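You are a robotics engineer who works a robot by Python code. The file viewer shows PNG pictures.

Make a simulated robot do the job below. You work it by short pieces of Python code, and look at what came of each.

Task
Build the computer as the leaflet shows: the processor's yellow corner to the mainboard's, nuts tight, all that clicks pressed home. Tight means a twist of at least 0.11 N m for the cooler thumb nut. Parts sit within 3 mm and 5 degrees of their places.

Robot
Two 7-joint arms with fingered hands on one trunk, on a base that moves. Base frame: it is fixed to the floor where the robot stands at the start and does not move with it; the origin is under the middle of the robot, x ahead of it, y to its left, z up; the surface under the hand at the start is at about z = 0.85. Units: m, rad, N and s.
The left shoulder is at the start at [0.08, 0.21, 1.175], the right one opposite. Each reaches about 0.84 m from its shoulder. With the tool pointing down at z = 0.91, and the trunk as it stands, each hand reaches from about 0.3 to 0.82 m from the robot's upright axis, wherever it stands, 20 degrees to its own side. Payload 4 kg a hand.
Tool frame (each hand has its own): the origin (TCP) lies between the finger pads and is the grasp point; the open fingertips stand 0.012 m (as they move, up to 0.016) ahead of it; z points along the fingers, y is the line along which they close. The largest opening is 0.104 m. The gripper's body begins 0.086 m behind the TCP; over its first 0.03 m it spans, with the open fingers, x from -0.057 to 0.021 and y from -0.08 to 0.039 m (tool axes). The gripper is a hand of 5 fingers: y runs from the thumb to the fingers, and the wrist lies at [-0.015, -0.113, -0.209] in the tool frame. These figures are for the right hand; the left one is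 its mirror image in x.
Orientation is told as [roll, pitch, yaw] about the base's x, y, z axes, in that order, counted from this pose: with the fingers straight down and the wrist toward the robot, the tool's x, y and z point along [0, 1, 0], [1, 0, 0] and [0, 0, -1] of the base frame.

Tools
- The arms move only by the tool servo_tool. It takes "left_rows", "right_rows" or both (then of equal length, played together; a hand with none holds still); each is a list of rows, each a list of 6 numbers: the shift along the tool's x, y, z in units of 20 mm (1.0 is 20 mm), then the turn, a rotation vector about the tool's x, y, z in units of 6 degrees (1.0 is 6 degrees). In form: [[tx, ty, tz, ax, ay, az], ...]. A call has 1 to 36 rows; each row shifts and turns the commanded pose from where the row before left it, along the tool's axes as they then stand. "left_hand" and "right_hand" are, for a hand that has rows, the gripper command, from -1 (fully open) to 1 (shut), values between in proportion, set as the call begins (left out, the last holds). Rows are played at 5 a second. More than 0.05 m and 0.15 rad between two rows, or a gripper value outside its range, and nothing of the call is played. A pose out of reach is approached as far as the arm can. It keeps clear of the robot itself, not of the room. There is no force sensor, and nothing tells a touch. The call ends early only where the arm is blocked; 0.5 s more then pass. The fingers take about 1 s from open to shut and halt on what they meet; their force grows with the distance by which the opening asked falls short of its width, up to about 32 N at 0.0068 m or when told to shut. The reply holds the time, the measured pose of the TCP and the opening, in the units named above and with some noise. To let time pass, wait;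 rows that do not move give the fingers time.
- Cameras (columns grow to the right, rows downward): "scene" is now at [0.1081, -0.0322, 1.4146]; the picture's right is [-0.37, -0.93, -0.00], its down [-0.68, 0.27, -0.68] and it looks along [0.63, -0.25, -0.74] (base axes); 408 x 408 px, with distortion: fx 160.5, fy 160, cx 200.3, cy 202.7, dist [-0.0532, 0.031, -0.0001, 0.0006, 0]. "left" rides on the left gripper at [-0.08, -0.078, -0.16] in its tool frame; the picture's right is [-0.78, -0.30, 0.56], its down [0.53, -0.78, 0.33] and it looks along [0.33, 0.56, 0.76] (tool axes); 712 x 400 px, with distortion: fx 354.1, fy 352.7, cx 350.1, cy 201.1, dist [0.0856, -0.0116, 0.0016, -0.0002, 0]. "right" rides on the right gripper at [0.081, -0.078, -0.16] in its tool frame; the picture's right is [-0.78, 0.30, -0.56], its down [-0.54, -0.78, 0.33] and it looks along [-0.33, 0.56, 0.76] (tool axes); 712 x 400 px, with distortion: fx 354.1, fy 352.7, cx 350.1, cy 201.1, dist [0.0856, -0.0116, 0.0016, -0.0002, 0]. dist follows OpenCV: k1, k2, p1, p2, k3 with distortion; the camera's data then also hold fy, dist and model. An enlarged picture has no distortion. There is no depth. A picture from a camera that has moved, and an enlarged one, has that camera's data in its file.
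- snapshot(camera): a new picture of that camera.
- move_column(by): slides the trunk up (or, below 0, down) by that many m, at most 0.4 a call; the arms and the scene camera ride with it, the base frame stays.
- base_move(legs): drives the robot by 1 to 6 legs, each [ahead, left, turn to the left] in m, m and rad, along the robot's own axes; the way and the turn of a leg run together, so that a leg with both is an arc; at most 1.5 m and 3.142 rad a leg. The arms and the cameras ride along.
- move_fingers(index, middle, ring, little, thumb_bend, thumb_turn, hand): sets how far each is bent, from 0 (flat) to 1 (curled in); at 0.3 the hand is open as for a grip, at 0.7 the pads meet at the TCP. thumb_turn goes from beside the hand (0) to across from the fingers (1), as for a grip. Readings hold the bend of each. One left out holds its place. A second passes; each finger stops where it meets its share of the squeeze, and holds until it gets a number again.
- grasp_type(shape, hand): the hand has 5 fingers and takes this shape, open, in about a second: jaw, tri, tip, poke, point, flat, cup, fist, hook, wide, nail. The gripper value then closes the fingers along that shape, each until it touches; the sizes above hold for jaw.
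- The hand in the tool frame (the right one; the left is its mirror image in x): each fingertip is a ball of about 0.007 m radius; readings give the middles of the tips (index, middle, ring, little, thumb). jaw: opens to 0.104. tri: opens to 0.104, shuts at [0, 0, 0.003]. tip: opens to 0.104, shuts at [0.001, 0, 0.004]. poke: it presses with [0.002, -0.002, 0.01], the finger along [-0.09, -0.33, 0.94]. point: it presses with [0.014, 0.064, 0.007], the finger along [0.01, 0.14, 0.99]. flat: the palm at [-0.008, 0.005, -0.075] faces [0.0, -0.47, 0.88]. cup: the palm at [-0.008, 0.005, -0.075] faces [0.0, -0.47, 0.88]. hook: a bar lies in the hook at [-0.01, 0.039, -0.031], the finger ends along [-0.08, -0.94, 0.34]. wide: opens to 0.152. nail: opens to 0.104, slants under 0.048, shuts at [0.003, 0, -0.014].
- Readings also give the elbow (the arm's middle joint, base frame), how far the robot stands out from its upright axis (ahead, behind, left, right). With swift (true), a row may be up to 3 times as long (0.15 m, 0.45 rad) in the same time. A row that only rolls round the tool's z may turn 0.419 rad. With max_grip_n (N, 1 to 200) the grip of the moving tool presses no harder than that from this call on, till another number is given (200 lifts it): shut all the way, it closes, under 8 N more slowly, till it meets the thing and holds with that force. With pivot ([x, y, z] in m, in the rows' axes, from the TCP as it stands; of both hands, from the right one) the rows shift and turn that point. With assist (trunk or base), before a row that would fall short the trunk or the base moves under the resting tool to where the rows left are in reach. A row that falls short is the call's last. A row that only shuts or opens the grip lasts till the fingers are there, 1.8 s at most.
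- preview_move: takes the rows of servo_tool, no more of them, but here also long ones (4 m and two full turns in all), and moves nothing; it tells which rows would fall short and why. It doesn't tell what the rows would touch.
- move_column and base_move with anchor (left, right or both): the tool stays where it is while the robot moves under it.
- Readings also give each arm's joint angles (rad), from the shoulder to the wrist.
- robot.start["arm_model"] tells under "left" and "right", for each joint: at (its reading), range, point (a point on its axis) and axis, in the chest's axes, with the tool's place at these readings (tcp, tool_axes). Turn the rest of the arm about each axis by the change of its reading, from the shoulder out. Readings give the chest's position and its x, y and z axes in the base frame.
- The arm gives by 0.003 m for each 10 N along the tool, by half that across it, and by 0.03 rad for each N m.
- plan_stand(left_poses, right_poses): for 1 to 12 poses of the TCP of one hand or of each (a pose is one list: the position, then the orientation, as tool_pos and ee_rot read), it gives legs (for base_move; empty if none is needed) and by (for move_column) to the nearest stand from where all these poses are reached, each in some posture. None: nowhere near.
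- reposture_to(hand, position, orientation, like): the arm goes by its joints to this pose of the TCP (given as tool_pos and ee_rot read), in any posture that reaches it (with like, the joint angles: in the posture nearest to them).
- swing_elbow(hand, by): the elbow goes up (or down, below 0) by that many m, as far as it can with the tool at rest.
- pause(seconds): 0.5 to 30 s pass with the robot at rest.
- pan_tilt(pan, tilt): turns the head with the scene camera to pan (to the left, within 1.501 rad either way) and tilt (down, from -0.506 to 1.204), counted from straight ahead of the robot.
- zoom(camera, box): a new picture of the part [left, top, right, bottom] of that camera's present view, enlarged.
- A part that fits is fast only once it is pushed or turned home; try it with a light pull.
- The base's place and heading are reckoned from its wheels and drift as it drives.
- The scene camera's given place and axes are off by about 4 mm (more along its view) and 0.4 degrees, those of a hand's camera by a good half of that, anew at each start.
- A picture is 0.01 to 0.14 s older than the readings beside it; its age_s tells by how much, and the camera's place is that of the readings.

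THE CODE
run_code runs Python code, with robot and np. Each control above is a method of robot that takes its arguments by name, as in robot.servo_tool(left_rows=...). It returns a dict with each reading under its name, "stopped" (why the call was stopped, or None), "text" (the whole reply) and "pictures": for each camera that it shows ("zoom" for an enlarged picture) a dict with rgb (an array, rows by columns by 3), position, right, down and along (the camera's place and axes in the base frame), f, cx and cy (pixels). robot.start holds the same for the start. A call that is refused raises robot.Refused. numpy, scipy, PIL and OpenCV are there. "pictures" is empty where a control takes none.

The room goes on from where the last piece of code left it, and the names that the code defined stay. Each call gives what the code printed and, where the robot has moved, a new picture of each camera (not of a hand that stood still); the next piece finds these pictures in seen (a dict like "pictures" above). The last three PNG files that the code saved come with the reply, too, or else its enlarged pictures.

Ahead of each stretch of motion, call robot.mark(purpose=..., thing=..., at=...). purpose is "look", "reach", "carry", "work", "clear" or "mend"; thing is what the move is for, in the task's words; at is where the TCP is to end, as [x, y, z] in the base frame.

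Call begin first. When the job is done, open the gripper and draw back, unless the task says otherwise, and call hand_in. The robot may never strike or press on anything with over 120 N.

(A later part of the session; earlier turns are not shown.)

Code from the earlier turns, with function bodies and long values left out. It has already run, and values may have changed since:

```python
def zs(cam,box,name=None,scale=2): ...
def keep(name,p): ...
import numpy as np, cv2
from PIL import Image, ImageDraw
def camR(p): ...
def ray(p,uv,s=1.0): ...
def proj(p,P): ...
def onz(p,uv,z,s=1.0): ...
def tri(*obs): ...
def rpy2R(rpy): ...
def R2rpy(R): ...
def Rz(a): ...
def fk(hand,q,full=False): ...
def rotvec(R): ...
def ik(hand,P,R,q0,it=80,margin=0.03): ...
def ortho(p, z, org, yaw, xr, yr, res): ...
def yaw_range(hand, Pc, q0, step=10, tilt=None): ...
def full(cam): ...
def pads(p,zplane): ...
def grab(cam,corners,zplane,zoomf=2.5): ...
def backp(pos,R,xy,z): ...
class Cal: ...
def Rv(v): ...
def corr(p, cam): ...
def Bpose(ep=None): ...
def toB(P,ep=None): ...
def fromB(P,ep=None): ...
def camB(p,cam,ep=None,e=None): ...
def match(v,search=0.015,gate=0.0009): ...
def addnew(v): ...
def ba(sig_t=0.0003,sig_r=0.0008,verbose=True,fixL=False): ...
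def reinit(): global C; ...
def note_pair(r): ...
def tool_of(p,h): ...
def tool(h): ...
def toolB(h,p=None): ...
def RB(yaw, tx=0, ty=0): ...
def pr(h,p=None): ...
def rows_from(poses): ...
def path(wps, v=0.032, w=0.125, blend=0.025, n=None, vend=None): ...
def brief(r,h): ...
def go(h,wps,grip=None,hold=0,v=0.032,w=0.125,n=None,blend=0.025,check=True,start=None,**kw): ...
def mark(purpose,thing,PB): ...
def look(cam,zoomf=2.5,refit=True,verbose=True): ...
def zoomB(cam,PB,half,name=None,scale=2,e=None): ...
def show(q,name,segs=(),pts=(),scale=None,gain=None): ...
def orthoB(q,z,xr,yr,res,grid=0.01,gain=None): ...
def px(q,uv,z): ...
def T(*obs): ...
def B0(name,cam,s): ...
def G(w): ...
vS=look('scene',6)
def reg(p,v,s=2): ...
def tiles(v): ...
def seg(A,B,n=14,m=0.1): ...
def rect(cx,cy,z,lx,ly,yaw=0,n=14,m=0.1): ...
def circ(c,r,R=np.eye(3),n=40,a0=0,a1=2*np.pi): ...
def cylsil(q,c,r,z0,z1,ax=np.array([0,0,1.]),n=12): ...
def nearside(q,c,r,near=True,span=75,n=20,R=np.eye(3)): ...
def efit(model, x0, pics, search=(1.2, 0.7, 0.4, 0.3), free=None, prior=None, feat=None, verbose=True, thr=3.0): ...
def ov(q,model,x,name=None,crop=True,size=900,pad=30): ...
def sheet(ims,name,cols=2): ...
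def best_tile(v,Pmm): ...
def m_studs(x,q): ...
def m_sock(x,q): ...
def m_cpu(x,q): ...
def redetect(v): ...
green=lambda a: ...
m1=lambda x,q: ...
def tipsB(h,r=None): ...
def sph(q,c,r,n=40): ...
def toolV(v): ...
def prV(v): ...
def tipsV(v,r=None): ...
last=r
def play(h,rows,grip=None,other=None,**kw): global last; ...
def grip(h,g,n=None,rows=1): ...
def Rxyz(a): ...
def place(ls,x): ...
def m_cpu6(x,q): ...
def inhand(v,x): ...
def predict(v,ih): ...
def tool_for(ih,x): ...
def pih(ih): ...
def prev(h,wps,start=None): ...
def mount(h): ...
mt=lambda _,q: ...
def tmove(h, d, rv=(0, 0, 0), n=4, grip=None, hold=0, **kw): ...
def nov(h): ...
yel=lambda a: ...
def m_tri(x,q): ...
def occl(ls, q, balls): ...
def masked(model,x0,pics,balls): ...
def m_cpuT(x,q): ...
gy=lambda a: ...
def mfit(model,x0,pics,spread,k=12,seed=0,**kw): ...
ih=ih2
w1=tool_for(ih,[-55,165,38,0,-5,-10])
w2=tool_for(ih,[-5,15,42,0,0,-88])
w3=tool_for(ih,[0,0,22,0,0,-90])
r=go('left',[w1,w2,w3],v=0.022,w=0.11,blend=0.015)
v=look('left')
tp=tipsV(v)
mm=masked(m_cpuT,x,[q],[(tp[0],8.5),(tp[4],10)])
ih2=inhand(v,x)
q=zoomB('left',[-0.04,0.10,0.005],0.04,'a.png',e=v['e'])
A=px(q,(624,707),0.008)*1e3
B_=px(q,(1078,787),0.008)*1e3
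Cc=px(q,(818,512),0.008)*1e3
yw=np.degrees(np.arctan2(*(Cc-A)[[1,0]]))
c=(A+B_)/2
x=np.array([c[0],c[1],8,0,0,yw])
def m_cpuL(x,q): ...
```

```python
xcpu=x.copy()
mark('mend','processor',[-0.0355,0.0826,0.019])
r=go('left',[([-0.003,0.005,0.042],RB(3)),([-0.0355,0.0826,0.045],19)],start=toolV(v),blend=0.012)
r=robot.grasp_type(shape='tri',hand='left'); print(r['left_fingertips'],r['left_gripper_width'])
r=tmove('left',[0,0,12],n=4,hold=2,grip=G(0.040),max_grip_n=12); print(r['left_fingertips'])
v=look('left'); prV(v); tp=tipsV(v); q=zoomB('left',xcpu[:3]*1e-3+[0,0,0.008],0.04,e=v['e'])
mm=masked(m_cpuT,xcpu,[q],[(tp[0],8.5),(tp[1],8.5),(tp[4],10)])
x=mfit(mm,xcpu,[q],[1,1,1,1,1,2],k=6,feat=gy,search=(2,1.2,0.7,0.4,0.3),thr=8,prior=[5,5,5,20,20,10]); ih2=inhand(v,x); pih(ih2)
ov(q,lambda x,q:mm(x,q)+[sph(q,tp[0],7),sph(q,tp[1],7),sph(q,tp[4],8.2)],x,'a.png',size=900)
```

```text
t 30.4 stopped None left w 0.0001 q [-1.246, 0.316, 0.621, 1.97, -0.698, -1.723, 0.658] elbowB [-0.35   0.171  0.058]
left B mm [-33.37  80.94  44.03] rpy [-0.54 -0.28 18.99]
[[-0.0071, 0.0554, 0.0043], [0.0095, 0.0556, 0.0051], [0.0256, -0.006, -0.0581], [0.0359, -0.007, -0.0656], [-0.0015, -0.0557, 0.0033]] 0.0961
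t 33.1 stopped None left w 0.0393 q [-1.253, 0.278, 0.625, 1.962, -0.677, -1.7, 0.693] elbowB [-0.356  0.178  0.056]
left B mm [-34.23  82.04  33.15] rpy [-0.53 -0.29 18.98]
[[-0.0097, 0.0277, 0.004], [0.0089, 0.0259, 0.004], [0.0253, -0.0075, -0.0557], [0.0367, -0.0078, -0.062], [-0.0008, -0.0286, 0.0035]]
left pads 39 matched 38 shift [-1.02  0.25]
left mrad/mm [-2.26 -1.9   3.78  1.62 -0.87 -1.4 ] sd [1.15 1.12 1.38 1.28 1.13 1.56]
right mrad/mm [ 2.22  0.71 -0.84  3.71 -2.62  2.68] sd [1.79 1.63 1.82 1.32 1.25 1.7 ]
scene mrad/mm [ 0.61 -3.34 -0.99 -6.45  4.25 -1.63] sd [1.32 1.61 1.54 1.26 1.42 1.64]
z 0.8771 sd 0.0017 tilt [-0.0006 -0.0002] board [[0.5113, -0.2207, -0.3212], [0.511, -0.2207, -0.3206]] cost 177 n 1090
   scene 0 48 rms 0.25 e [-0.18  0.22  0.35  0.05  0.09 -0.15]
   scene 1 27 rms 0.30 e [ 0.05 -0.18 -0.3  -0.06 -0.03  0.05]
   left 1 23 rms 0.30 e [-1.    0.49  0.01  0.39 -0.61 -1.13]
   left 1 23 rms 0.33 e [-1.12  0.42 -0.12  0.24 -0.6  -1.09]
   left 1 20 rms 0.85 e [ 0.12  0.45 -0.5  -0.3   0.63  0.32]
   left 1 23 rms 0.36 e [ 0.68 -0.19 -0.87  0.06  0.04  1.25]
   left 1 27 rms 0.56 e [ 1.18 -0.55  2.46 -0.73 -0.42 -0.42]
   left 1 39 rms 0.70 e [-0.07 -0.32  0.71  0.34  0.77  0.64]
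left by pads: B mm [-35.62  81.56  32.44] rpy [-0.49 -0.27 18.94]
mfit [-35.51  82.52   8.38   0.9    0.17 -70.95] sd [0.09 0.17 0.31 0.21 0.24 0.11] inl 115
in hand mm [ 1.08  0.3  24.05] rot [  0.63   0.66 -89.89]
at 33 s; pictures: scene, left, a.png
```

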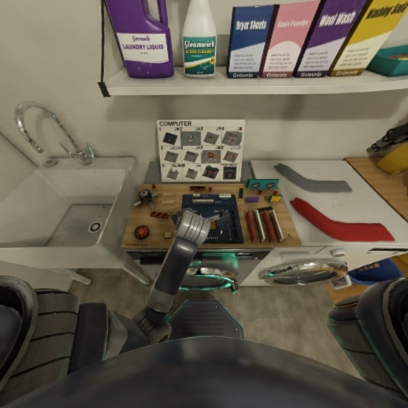

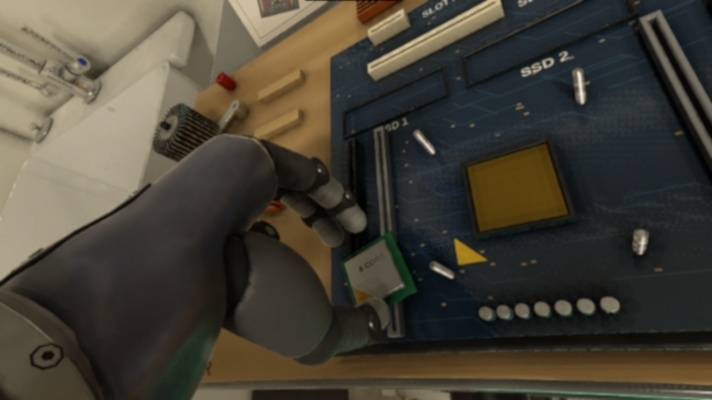

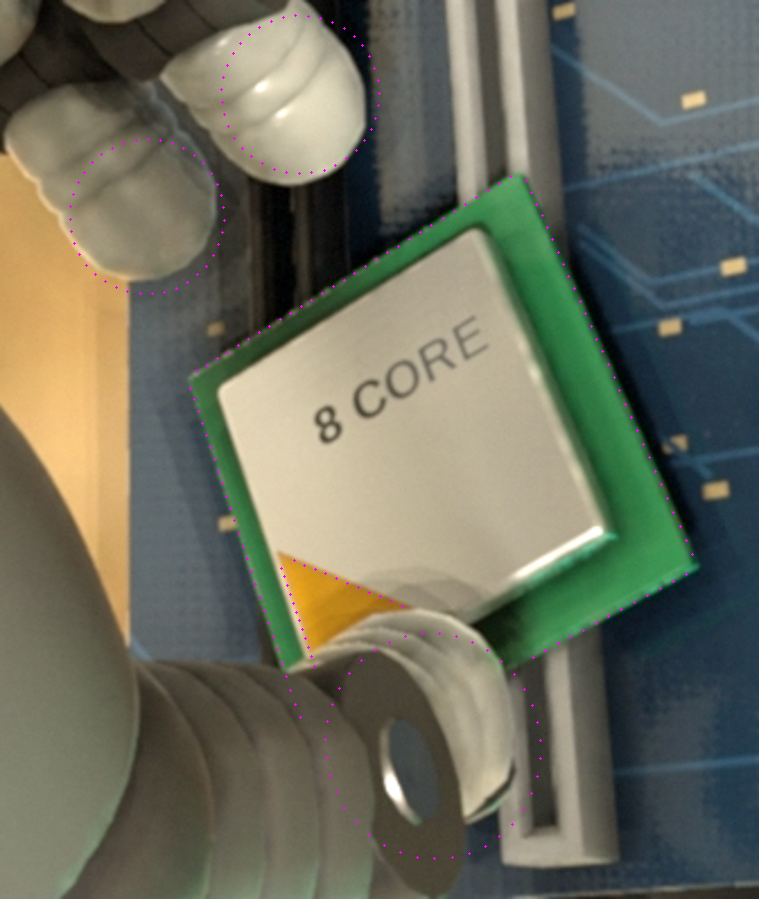

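```python
xcpu=x.copy(); P,R=toolV(v)
Pg=np.array([xcpu[0],xcpu[1],17.7])*1e-3-RB(19.05)@np.array([-0.0004,-0.0008,0])
r=go('left',[(Pg,RB(19.05))],start=(P,R),n=4)
r=grip('left',1.0,10)
def meas(h,model,x0,spread,feat,half=0.04,k=6,balls=((0,8.5),(1,8.5),(4,10)),prior=[5,5,5,20,20,10],thr=8,name='a.png',search=(2,1.2,0.7,0.4,0.3),ih=None,free=None,extra=None):
    global v,q,tp
    v=look(h,verbose=False); prV(v); tp=tipsV(v)
    if ih is not None: x0=predict(v,ih)
    q=zoomB(h,np.array(x0[:3])*1e-3,half,e=v['e']); pics=[q]+(extra(x0) if extra else [])
    mm=masked(model,x0,pics,[(tp[i],r) for i,r in balls])
    x=mfit(mm,x0,pics,spread,k=k,feat=feat,search=search,thr=thr,prior=prior,free=free); ih=inhand(v,x); pih(ih)
    sheet([ov(p,lambda x,q:mm(x,q)+[sph(q,tp[i],8.2 if i==4 else 7) for i,_ in balls],x,size=900 if len(pics)==1 else 750) for p in pics],name)
    return x,ih
x,ih=meas('left',m_cpuT,xcpu,[1,1,1,3,3,2],gy)
```

```text
t 34.2 stopped None left w 0.0397 q [-1.255, 0.251, 0.627, 1.932, -0.661, -1.674, 0.719] elbowB [-0.358  0.185  0.054]
left B mm [-34.72  83.49  19.  ] rpy [ 0.26  0.04 18.94]
t 34.9 stopped None left w 0.0264 q [-1.253, 0.253, 0.627, 1.934, -0.661, -1.674, 0.717] elbowB [-0.358  0.186  0.054]
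left B mm [-35.39  83.53  19.06] rpy [ 0.16  0.1  18.97]
   tips [-0.0097, 0.0188, 0.0044] [0.0087, 0.0205, 0.0042] [0.0002, -0.023, 0.0032]
left pads 35 matched 35 shift [ 0.26 -0.75]
left by pads: B mm [-34.08  83.27  18.53] rpy [ 0.2   0.09 18.97]
mfit [-34.93  82.94   7.9    1.39   0.54 -71.08] sd [0.08 0.16 0.26 0.3  0.19 0.17] inl 84
in hand mm [-0.07 -0.89 10.63] rot [  1.49   0.35 -90.05]
at 35 s; pictures: scene, left, a.png
```

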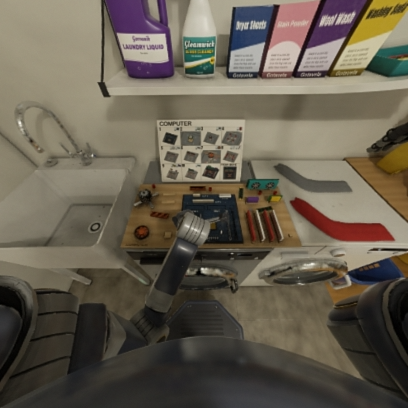

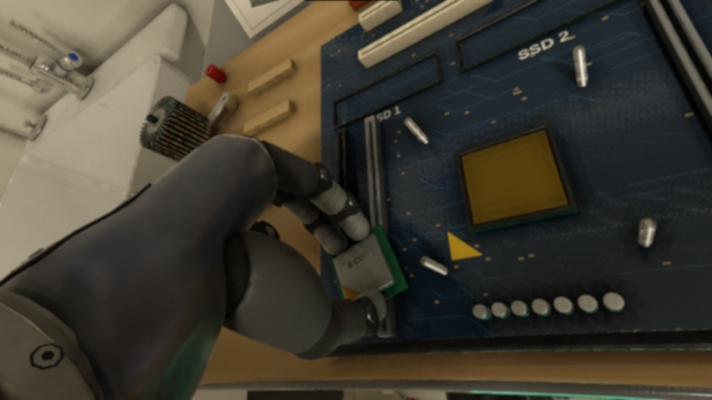

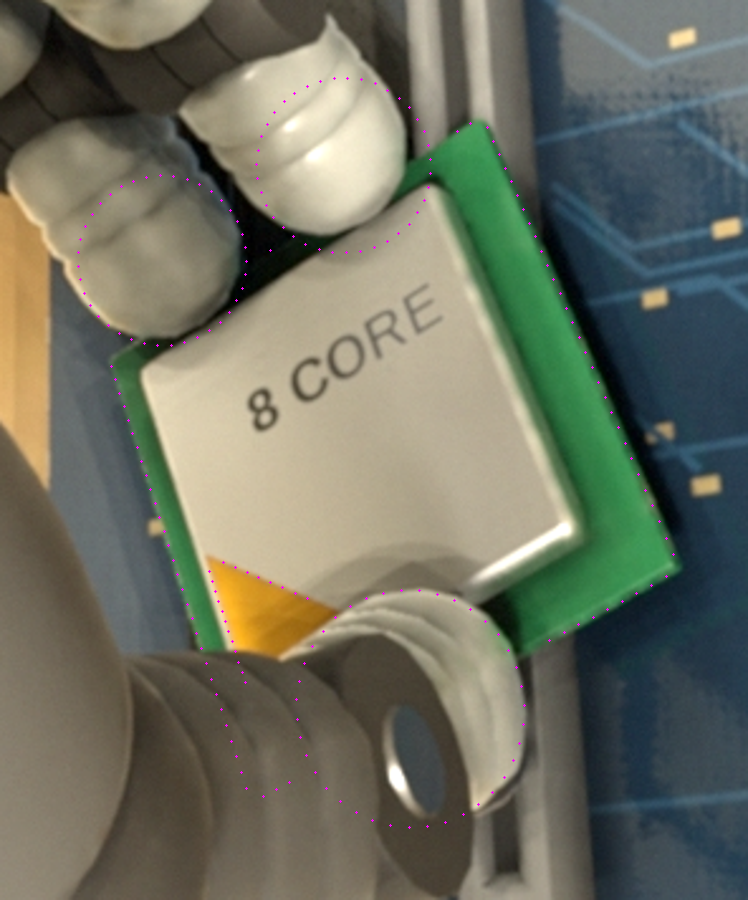

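```python
mark('carry','processor',[0,0,0.015])
r=tmove('left',[0,0,-7],n=2,hold=2); print(r['left_fingertips'])
x,ih=meas('left',m_cpuT,None,[1,1,1,3,3,2],gy,ih=ih)
```

```text
t 36.2 stopped None left w 0.013 q [-1.244, 0.272, 0.625, 1.941, -0.67, -1.688, 0.695] elbowB [-0.354  0.178  0.054]
left B mm [-33.47  83.1   25.66] rpy [ 0.27  0.08 18.94]
[[-0.0084, 0.0115, 0.0042], [0.009, 0.0122, 0.0043], [0.0253, -0.0075, -0.0557], [0.0362, -0.0088, -0.0611], [-0.0002, -0.0136, 0.0016]]
left pads 37 matched 37 shift [0.38 0.36]
left by pads: B mm [-33.09  84.19  25.25] rpy [ 0.24  0.03 19.01]
mfit [-37.28  85.38  13.56  -2.05   3.28 -70.24] sd [1.19 1.96 4.47 2.55 2.4  0.77] inl 45
in hand mm [ 2.44 -3.57 11.7 ] rot [ -2.02   3.04 -89.25]
at 37 s; pictures: scene, left, a.png
```

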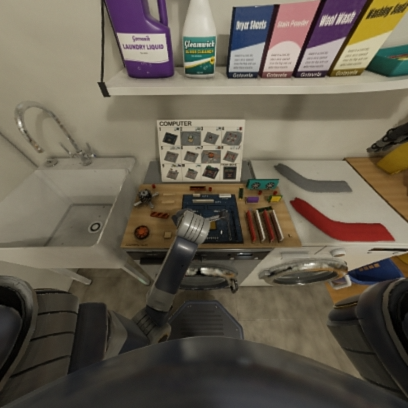

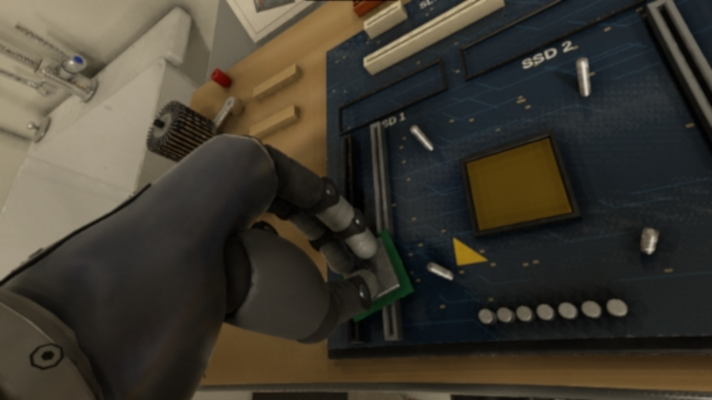

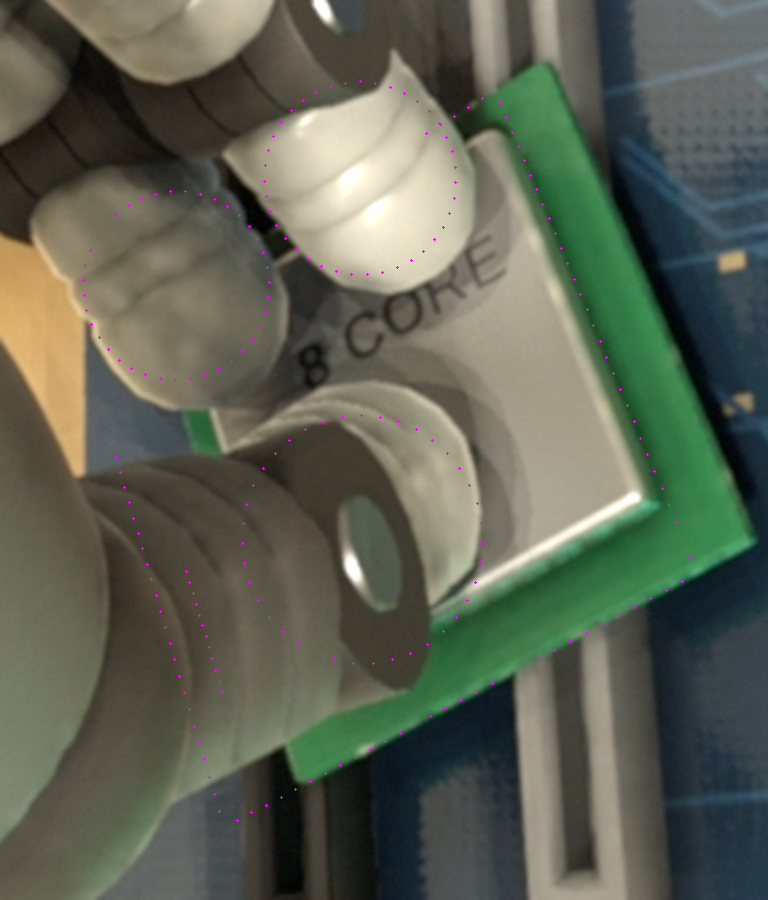

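```python
mark('look','processor',[0.06,-0.20,0.085])
r=go('right',[([0.06,-0.20,0.085],70)],v=0.04)
mark('mend','processor',[-0.035,0.083,0.002])
r=robot.grasp_type(shape='nail',hand='left')
r=tmove('left',[0,0,13],n=4,hold=3,grip=G(0.040),max_grip_n=12); print(r['left_fingertips'])
vR=look('right'); prV(vR)
v=look('left',verbose=False); prV(v); tp=tipsV(v); print(tp[[0,4]])
qR=zoomB('right',tp[[0,4]].mean(0)*1e-3,0.022,'a.png',e=vR['e'])
```

```text
t 39.5 stopped None right w 0.1035 q [0.951, 1.023, -1.063, 1.443, 1.45, -1.538, -0.913] elbowB [-0.234 -0.39   0.184]
right B mm [  58.81 -198.46   84.68] rpy [-0.04 -0.2  69.94]
t 42.4 stopped None left w 0.0401 q [-1.255, 0.239, 0.623, 1.925, -0.654, -1.663, 0.735] elbowB [-0.36   0.191  0.055]
left B mm [-33.26  84.06  13.23] rpy [ 0.26 -0.02 19.02]
[[-0.0008, 0.0275, -0.0136], [0.0095, -0.0035, -0.0468], [0.0256, -0.0072, -0.0557], [0.0354, -0.0077, -0.061], [-0.0005, -0.0275, -0.0151]]
right pads 36 matched 34 shift [-0.05 -0.68]
left mrad/mm [-1.8  -1.33  4.42  1.67 -0.08 -2.21] sd [1.08 1.03 1.29 1.05 0.83 1.37]
right mrad/mm [ 1.43  1.55 -0.27  3.22 -1.6   0.74] sd [1.43 1.26 1.49 1.11 0.83 1.39]
scene mrad/mm [ 0.48 -2.47 -0.29 -6.79  4.92 -2.75] sd [1.29 1.55 1.48 0.99 1.31 1.4 ]
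z 0.8775 sd 0.0017 tilt [-0.0009 -0.    ] board [[0.5097, -0.2207, -0.3225], [0.5098, -0.2203, -0.3216]] cost 254 n 1328
   left 1 23 rms 0.37 e [-1.14  0.49 -0.06  0.21 -0.57 -1.19]
   left 1 20 rms 0.89 e [ 0.1   0.5  -0.43 -0.32  0.66  0.21]
   left 1 23 rms 0.38 e [ 0.67 -0.13 -0.81  0.03  0.08  1.15]
   left 1 27 rms 0.50 e [ 1.16 -0.44  2.52 -0.64 -0.3  -0.65]
   left 1 39 rms 0.82 e [-0.12 -0.25  0.8   0.01  1.02  0.64]
   left 1 35 rms 1.24 e [-0.2  -0.56  0.47  0.59 -0.4  -0.08]
   left 1 37 rms 0.64 e [ 0.3  -0.2  -1.21 -0.21 -0.37  1.09]
   right 1 36 rms 0.66 e [ 0.07  0.36 -0.17  0.07  0.13 -0.52]
right by pads: B mm [  59.6  -199.59   85.23] rpy [ 0.03 -0.23 70.02]
left pads 33 matched 33 shift [-0.89  0.05]
left by pads: B mm [-33.53  83.07  12.81] rpy [ 0.26  0.03 19.05]
[[ -7.247   91.2374  26.3932]
 [-59.3305  73.5648  27.9203]]
at 42 s; pictures: scene, right, left, a.png
```

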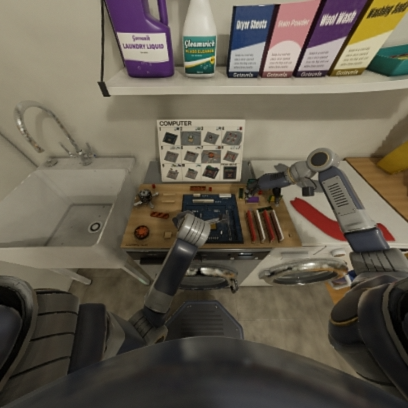

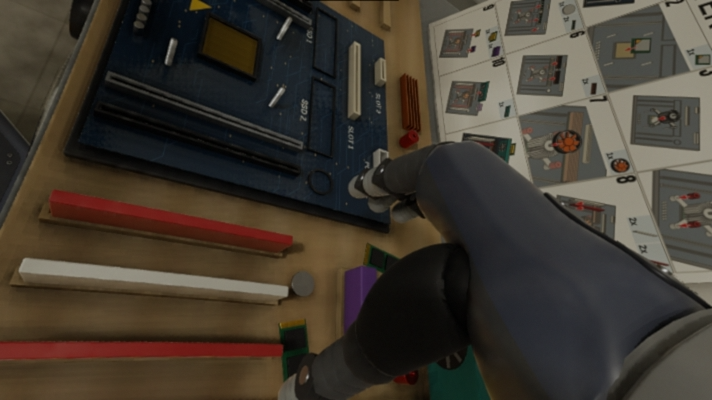

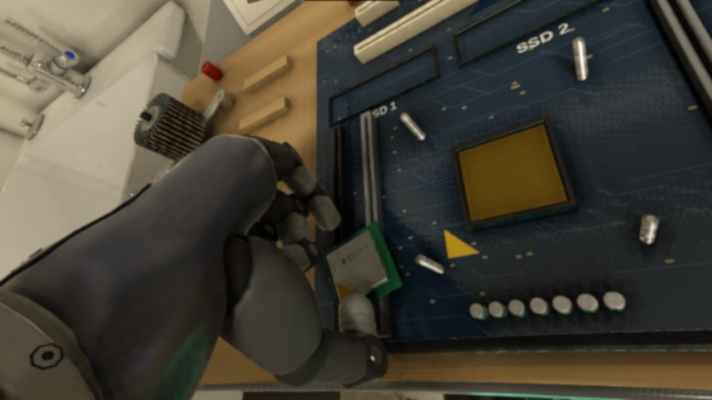

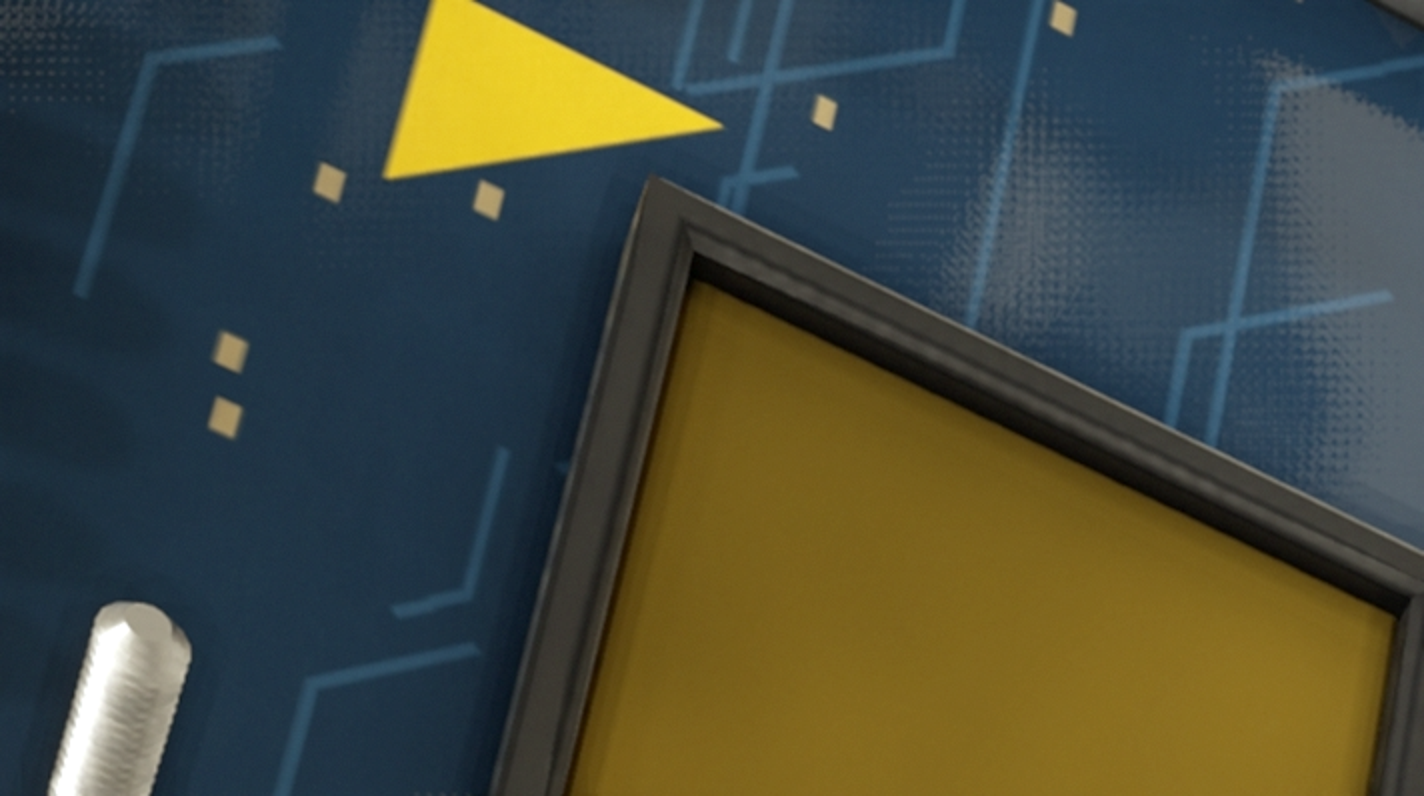

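```python
def camat(h,P,R):
    Rm,t=mount(h); f=dict(full(h)) if False else dict(robot.start['pictures'][h]); Rc=R@Rm
    f['position']=np.array(P)+R@t; f['right'],f['down'],f['along']=Rc.T; return f
for yaw in (70,80):
  for tx in (-15,-25,-35):
    P=np.array([0.06,-0.185,0.075]); R=RB(yaw,tx); f=camat('right',P,R)
    print(yaw,tx,np.round(f['position'],3),np.round(R[:,2],2),np.round(proj(f,np.array([[-0.033,0.083,0.02],[0,0,0.01],[0,0,0.07],[0.04,-0.04,0.02],[-0.04,-0.04,0.02]]))).tolist(),prev('right',[(P,R)]))
```

```text
70 -15 [-0.056 -0.267  0.209] [ 0.09  0.24 -0.97] [[187.0, 2.0], [214.0, 87.0], [245.0, 29.0], [264.0, 132.0], [156.0, 85.0]] every row is in reach
70 -25 [-0.063 -0.287  0.187] [ 0.14  0.4  -0.91] [[167.0, 40.0], [195.0, 115.0], [229.0, 58.0], [247.0, 155.0], [140.0, 109.0]] every row is in reach
70 -35 [-0.069 -0.304  0.161] [ 0.2   0.54 -0.82] [[145.0, 76.0], [176.0, 143.0], [212.0, 86.0], [231.0, 179.0], [122.0, 133.0]] every row is in reach
80 -15 [-0.04  -0.286  0.209] [ 0.04  0.25 -0.97] [[240.0, 27.0], [252.0, 99.0], [285.0, 47.0], [291.0, 142.0], [199.0, 90.0]] every row is in reach
80 -25 [-0.043 -0.307  0.187] [ 0.07  0.42 -0.91] [[218.0, 64.0], [232.0, 127.0], [266.0, 76.0], [274.0, 165.0], [182.0, 115.0]] every row is in reach
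80 -35 [-0.046 -0.324  0.161] [ 0.1   0.56 -0.82] [[196.0, 99.0], [213.0, 155.0], [248.0, 104.0], [257.0, 189.0], [164.0, 141.0]] every row is in reach
at 42 s; pictures: scene
```

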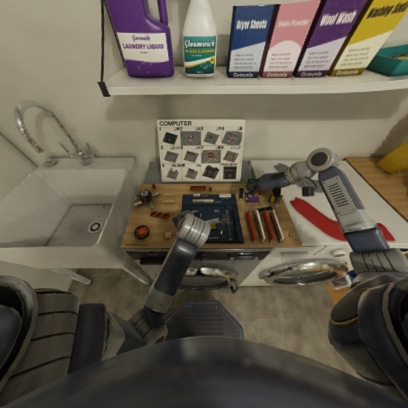

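```python
mark('look','processor',[0.06,-0.185,0.09])
r=go('right',[([0.06,-0.185,0.09],RB(80,-35))]); 
vR=look('right'); prV(vR)
qR=zoomB('right',tp[[0,4]].mean(0)*1e-3-[0,0,0.005],0.022,'a.png',e=vR['e'])
```

```text
t 45.0 stopped None right w 0.1035 q [0.958, 0.833, -0.867, 1.155, 1.868, -1.621, -1.417] elbowB [-0.257 -0.355  0.134]
right B mm [  59.   -184.6    92.74] rpy [ -0.06 -35.05  80.01]
right pads 24 matched 24 shift [-0.23 -0.03]
left mrad/mm [-1.85 -1.37  4.43  2.31  0.24 -1.44] sd [0.99 0.99 1.16 0.64 0.73 0.81]
right mrad/mm [ 1.59  1.31 -0.46  2.56 -1.18  1.66] sd [1.3  1.11 1.2  0.9  0.62 0.7 ]
scene mrad/mm [ 0.54 -2.49 -0.33 -6.69  5.55 -1.92] sd [1.27 1.49 1.37 0.94 1.05 0.83]
z 0.8765 sd 0.0010 tilt [-0.0008  0.    ] board [[0.5097, -0.2207, -0.3224], [0.5098, -0.2204, -0.3216]] cost 301 n 1454
   left 1 23 rms 0.41 e [ 0.7  -0.2  -0.8   0.05 -0.02  1.16]
   left 1 27 rms 0.50 e [ 1.26 -0.42  2.49 -0.76 -0.3  -0.58]
   left 1 39 rms 0.87 e [-0.06 -0.26  0.78  0.03  0.96  0.62]
   left 1 35 rms 1.24 e [-0.15 -0.58  0.46  0.61 -0.46 -0.09]
   left 1 37 rms 0.64 e [ 0.35 -0.22 -1.22 -0.18 -0.44  1.07]
   right 1 36 rms 0.66 e [-0.04  0.6   0.01  0.24  0.18 -0.69]
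   left 1 33 rms 0.53 e [-0.7   0.34  0.34  0.08  0.67 -0.05]
   right 1 24 rms 1.33 e [ 0.24 -0.55 -0.3  -0.35  0.05  0.31]
right by pads: B mm [  58.86 -183.96   93.35] rpy [ -0.06 -35.04  80.06]
at 45 s; pictures: scene, right, a.png
```

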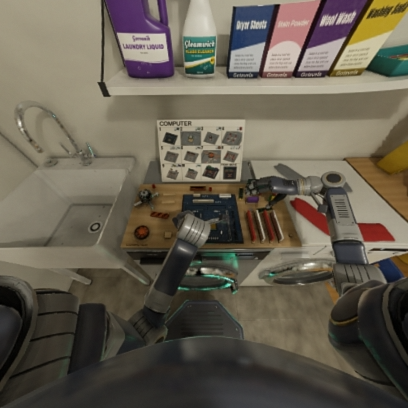

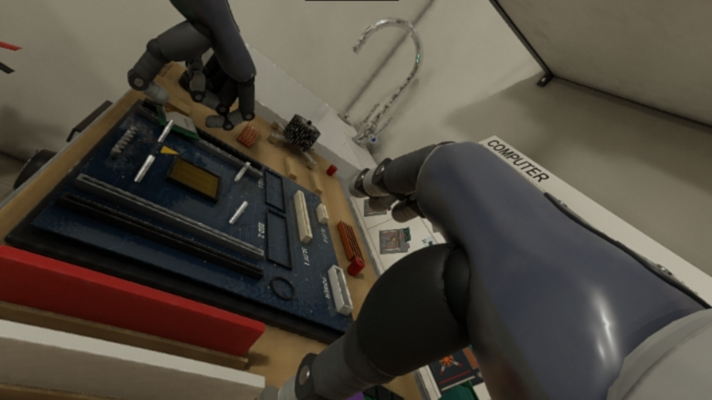

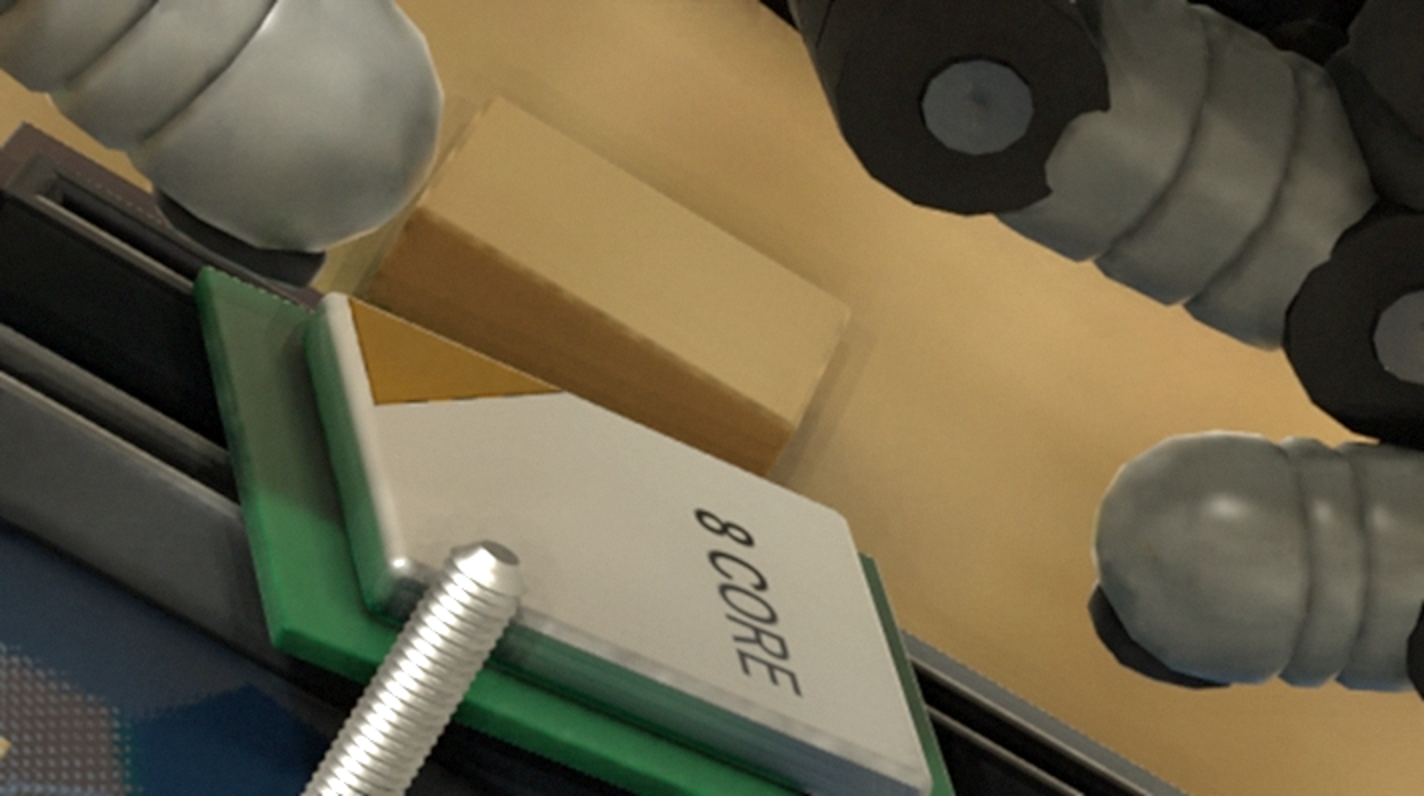

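```python
def planeview(q,o,ex,ey,xr,yr,res=0.05,grid=2,gain=None):
    # mm; picture right = ex, up = ey
    xs=np.arange(xr[0],xr[1],res); ys=np.arange(yr[1],yr[0],-res); X,Y=np.meshgrid(xs,ys)
    P=(np.array(o)+X[...,None]*np.array(ex)+Y[...,None]*np.array(ey))*1e-3
    uv=proj(q,P).astype(np.float32); a=cv2.remap(q['rgb'],uv[...,0],uv[...,1],cv2.INTER_CUBIC,borderValue=0)
    if gain is None: gain=min(2.5,235/max(1,np.percentile(a,99.5)))
    a=(255*np.clip(a*gain/255.,0,1)**0.8).astype(np.uint8); im=Image.fromarray(a); d=ImageDraw.Draw(im,'RGBA')
    for x in np.arange(np.ceil(xr[0]/grid)*grid,xr[1],grid):
        c=(x-xr[0])/res; d.line([(c,0),(c,im.height)],fill=(255,255,255,50)); d.text((c+1,1),'%g'%x,fill=(255,255,0))
    for y in np.arange(np.ceil(yr[0]/grid)*grid,yr[1],grid):
        c=(yr[1]-y)/res; d.line([(0,c),(im.width,c)],fill=(255,255,255,50)); d.text((1,c),'%g'%y,fill=(255,255,0))
    return im
P,R=toolV(v); prV(v); tp=tipsV(v); print(tp[[0,4]])
qR=zoomB('right',tp[[0,4]].mean(0)*1e-3-[0,0,0.003],0.032,e=vR['e'])
planeview(qR,P*1e3,R[:,1],-R[:,2],(-44,44),(-14,30),0.055).save('a.png')
print(last['left_fingertips'])
```

```text
left by pads: B mm [-33.58  83.34  13.77] rpy [ 0.26  0.03 19.05]
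[[ -7.5509  91.3107  27.8553]
 [-59.3824  73.8267  28.8845]]
[[-0.0009, 0.0272, -0.0141], [0.0095, -0.0035, -0.0468], [0.0251, -0.0072, -0.0562], [0.0366, -0.0086, -0.0619], [-0.0005, -0.0275, -0.0151]]
at 45 s; pictures: a.png
```

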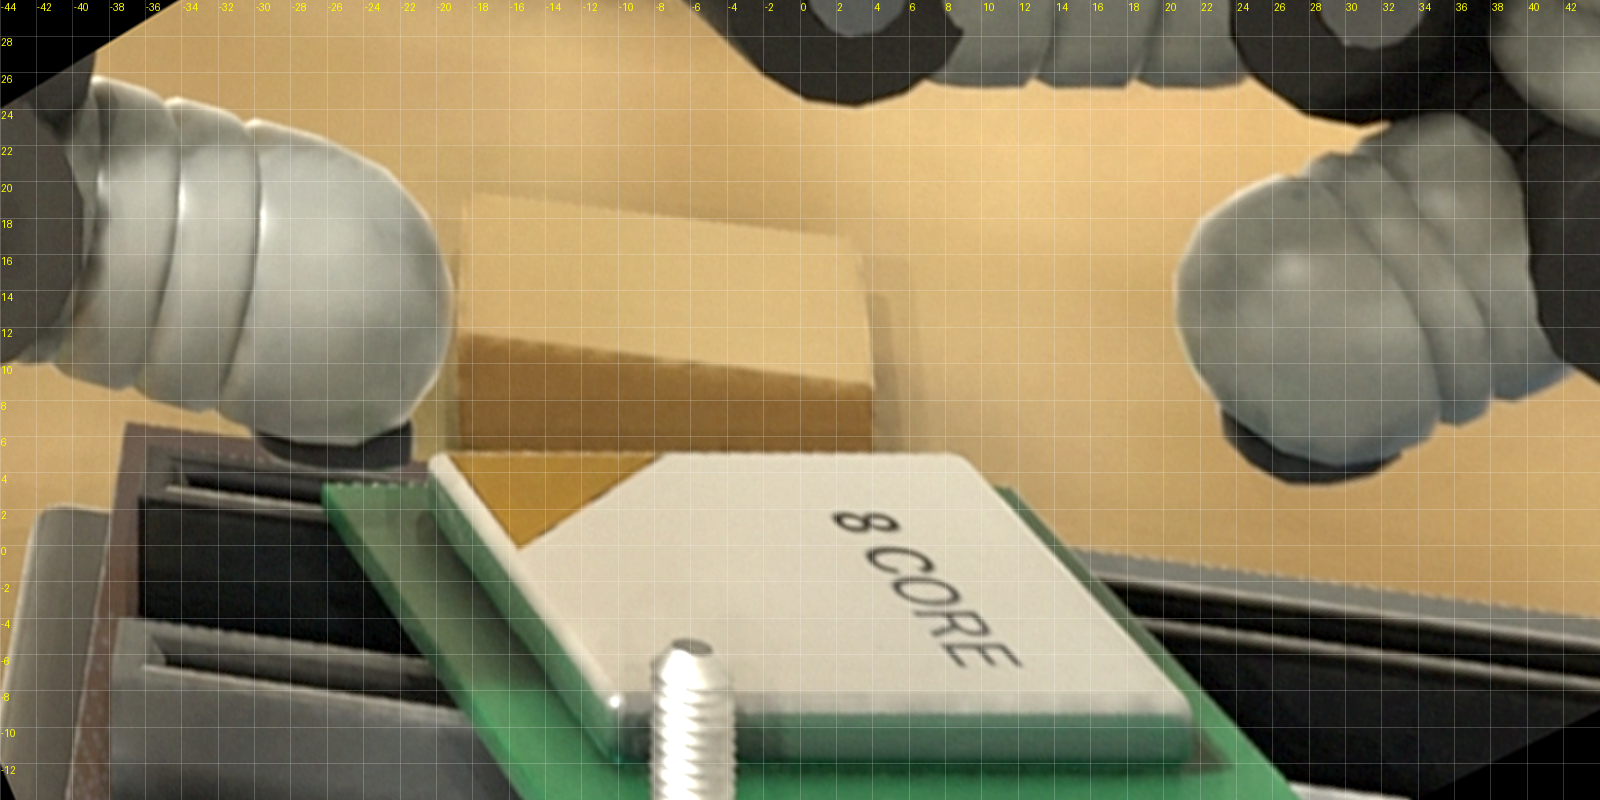

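```python
q=zoomB('left',xcpu[:3]*1e-3,0.04,e=v['e'])
mm=masked(m_cpuT,xcpu,[q,qR],[(tp[0],8.5),(tp[4],10)])
xcpu=mfit(mm,xcpu,[q,qR],[1,1,1,1,1,2],k=4,feat=gy,search=(2,1.2,0.7,0.4,0.3),thr=8,prior=[5,5,5,20,20,10])
Rg=RB(xcpu[5]+90)
Pg=np.array([xcpu[0],xcpu[1],xcpu[2]+0.5-5.3])*1e-3-Rg@np.array([-0.0008,0.0002,0]); print(Pg)
r=go('left',[(Pg,Rg)],start=toolV(v),n=3,grip=G(0.0365))
def side(h='left',cam='right',vv=None,name='a.png',xr=(-40,40),yr=(-12,26),half=0.03,res=0.055,dz=0.008):
    vv=vv or vR; P,R=toolV(v); qq=zoomB(cam,P+[0,0,dz],half,e=vv['e'])
    planeview(qq,P*1e3,R[:,1],-R[:,2],xr,yr,res).save(name); return qq
v=look('left',verbose=False); prV(v); qR=side()
```

```text
mfit [-34.1   83.12   8.13   1.27  -0.16 -71.6 ] sd [0.02 0.04 0.03 0.07 0.08 0.09] inl 164
[-0.0345  0.0838  0.0033]
t 46.0 stopped None left w 0.0347 q [-1.258, 0.201, 0.627, 1.918, -0.621, -1.632, 0.763] elbowB [-0.362  0.2    0.055]
left B mm [-33.76  83.55   2.61] rpy [-0.19  0.22 18.46]
left pads 33 matched 33 shift [-0.4   0.67]
left by pads: B mm [-34.64  84.1    2.94] rpy [-0.17  0.25 18.55]
at 46 s; pictures: scene, left, a.png
```

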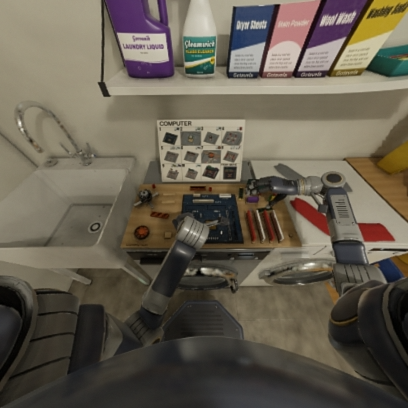

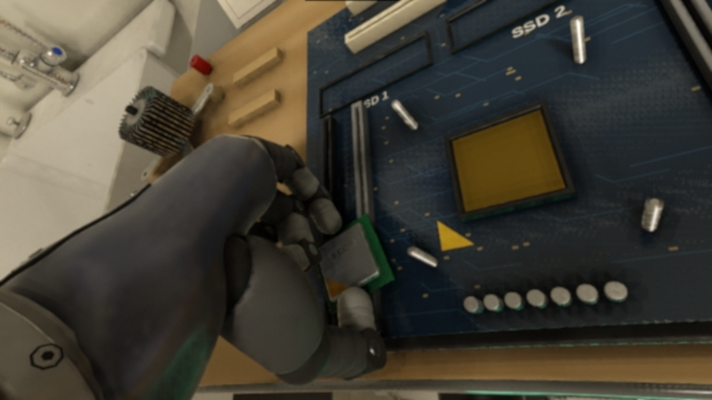

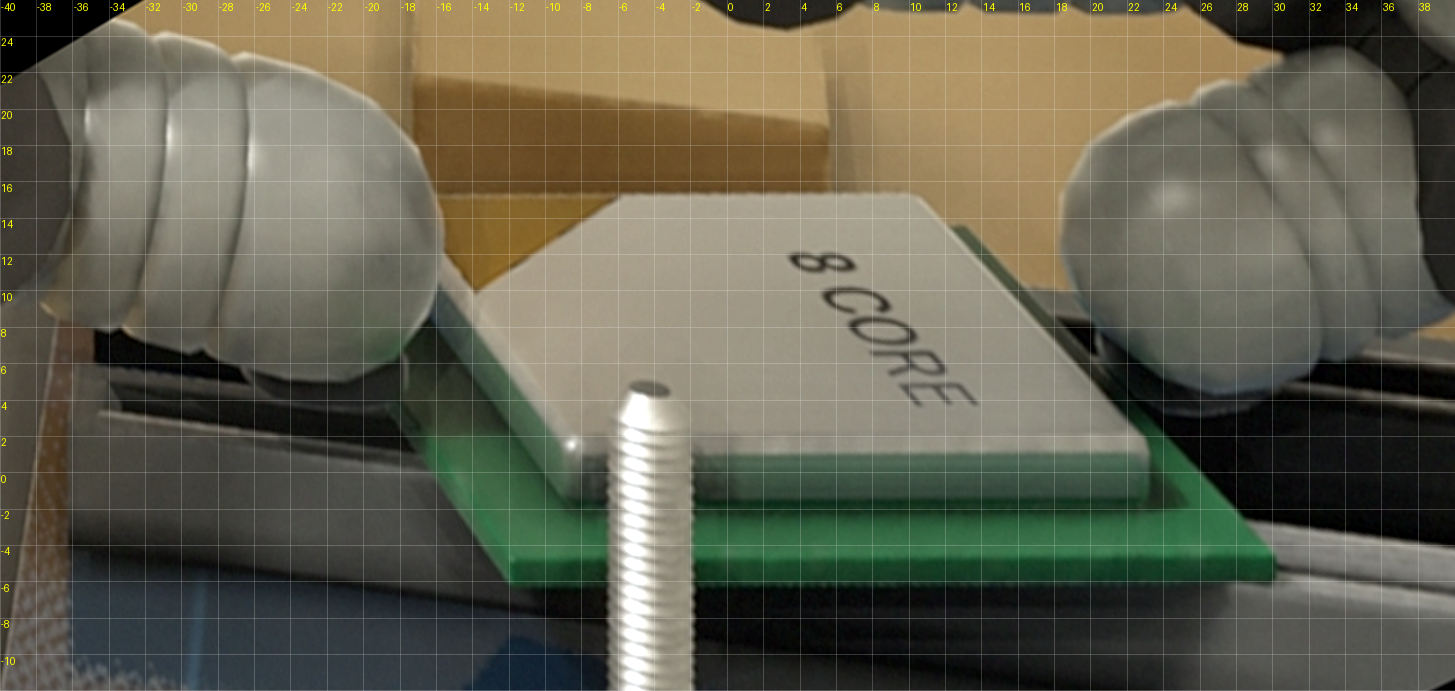

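```python
r=grip('left',1.0,2.5)
qR=side(name='a.png')
r=tmove('left',[0,0,-3.5],n=2); print(r['left_fingertips'])
v=look('left',verbose=False); prV(v); qR=side(name='b.png'); tp=tipsV(v)
def cpu_meas(x0):
    global q,qR
    q=zoomB('left',x0[:3]*1e-3,0.04,e=v['e']); qR=zoomB('right',x0[:3]*1e-3+[0,0,0.004],0.026,e=vR['e'])
    mm=masked(m_cpuT,x0,[q,qR],[(tp[0],8.5),(tp[4],10)])
    x=mfit(mm,x0,[q,qR],[1,1,1,2,2,2],k=5,feat=gy,search=(2,1.2,0.7,0.4,0.3),thr=8,prior=[5,5,5,20,20,10]); ih=inhand(v,x); pih(ih); return x,ih,mm
x,ih,mm=cpu_meas(xcpu+[0,0,2.5,0,0,0])
```

```text
t 47.1 stopped None left w 0.0261 q [-1.258, 0.201, 0.627, 1.918, -0.623, -1.632, 0.761] elbowB [-0.362  0.2    0.055]
left B mm [-34.49  83.     3.87] rpy [-0.16  0.13 18.5 ]
   tips [-0.0018, 0.0185, -0.0142] [0.0085, -0.0045, -0.048] [-0.0024, -0.023, -0.015]
t 47.9 stopped None left w 0.0257 q [-1.257, 0.206, 0.625, 1.925, -0.625, -1.641, 0.754] elbowB [-0.36   0.197  0.052]
left B mm [-35.07  85.15   5.29] rpy [ 0.01  0.22 18.46]
[[-0.0017, 0.0198, -0.0124], [0.0092, -0.0023, -0.0524], [0.0245, -0.0068, -0.0588], [0.0359, -0.0061, -0.0655], [-0.0021, -0.0219, -0.0158]]
left pads 33 matched 33 shift [ 0.46 -0.46]
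left by pads: B mm [-34.79  84.4    5.55] rpy [-0.13  0.25 18.52]
mfit [-34.93  83.44   8.02  -0.46  -1.53 -71.12] sd [0.04 0.04 0.04 0.09 0.09 0.11] inl 106
in hand mm [-0.87 -0.45 -2.46] rot [ -0.21  -1.4  -89.65]
at 48 s; pictures: scene, left, a.png, b.png
```

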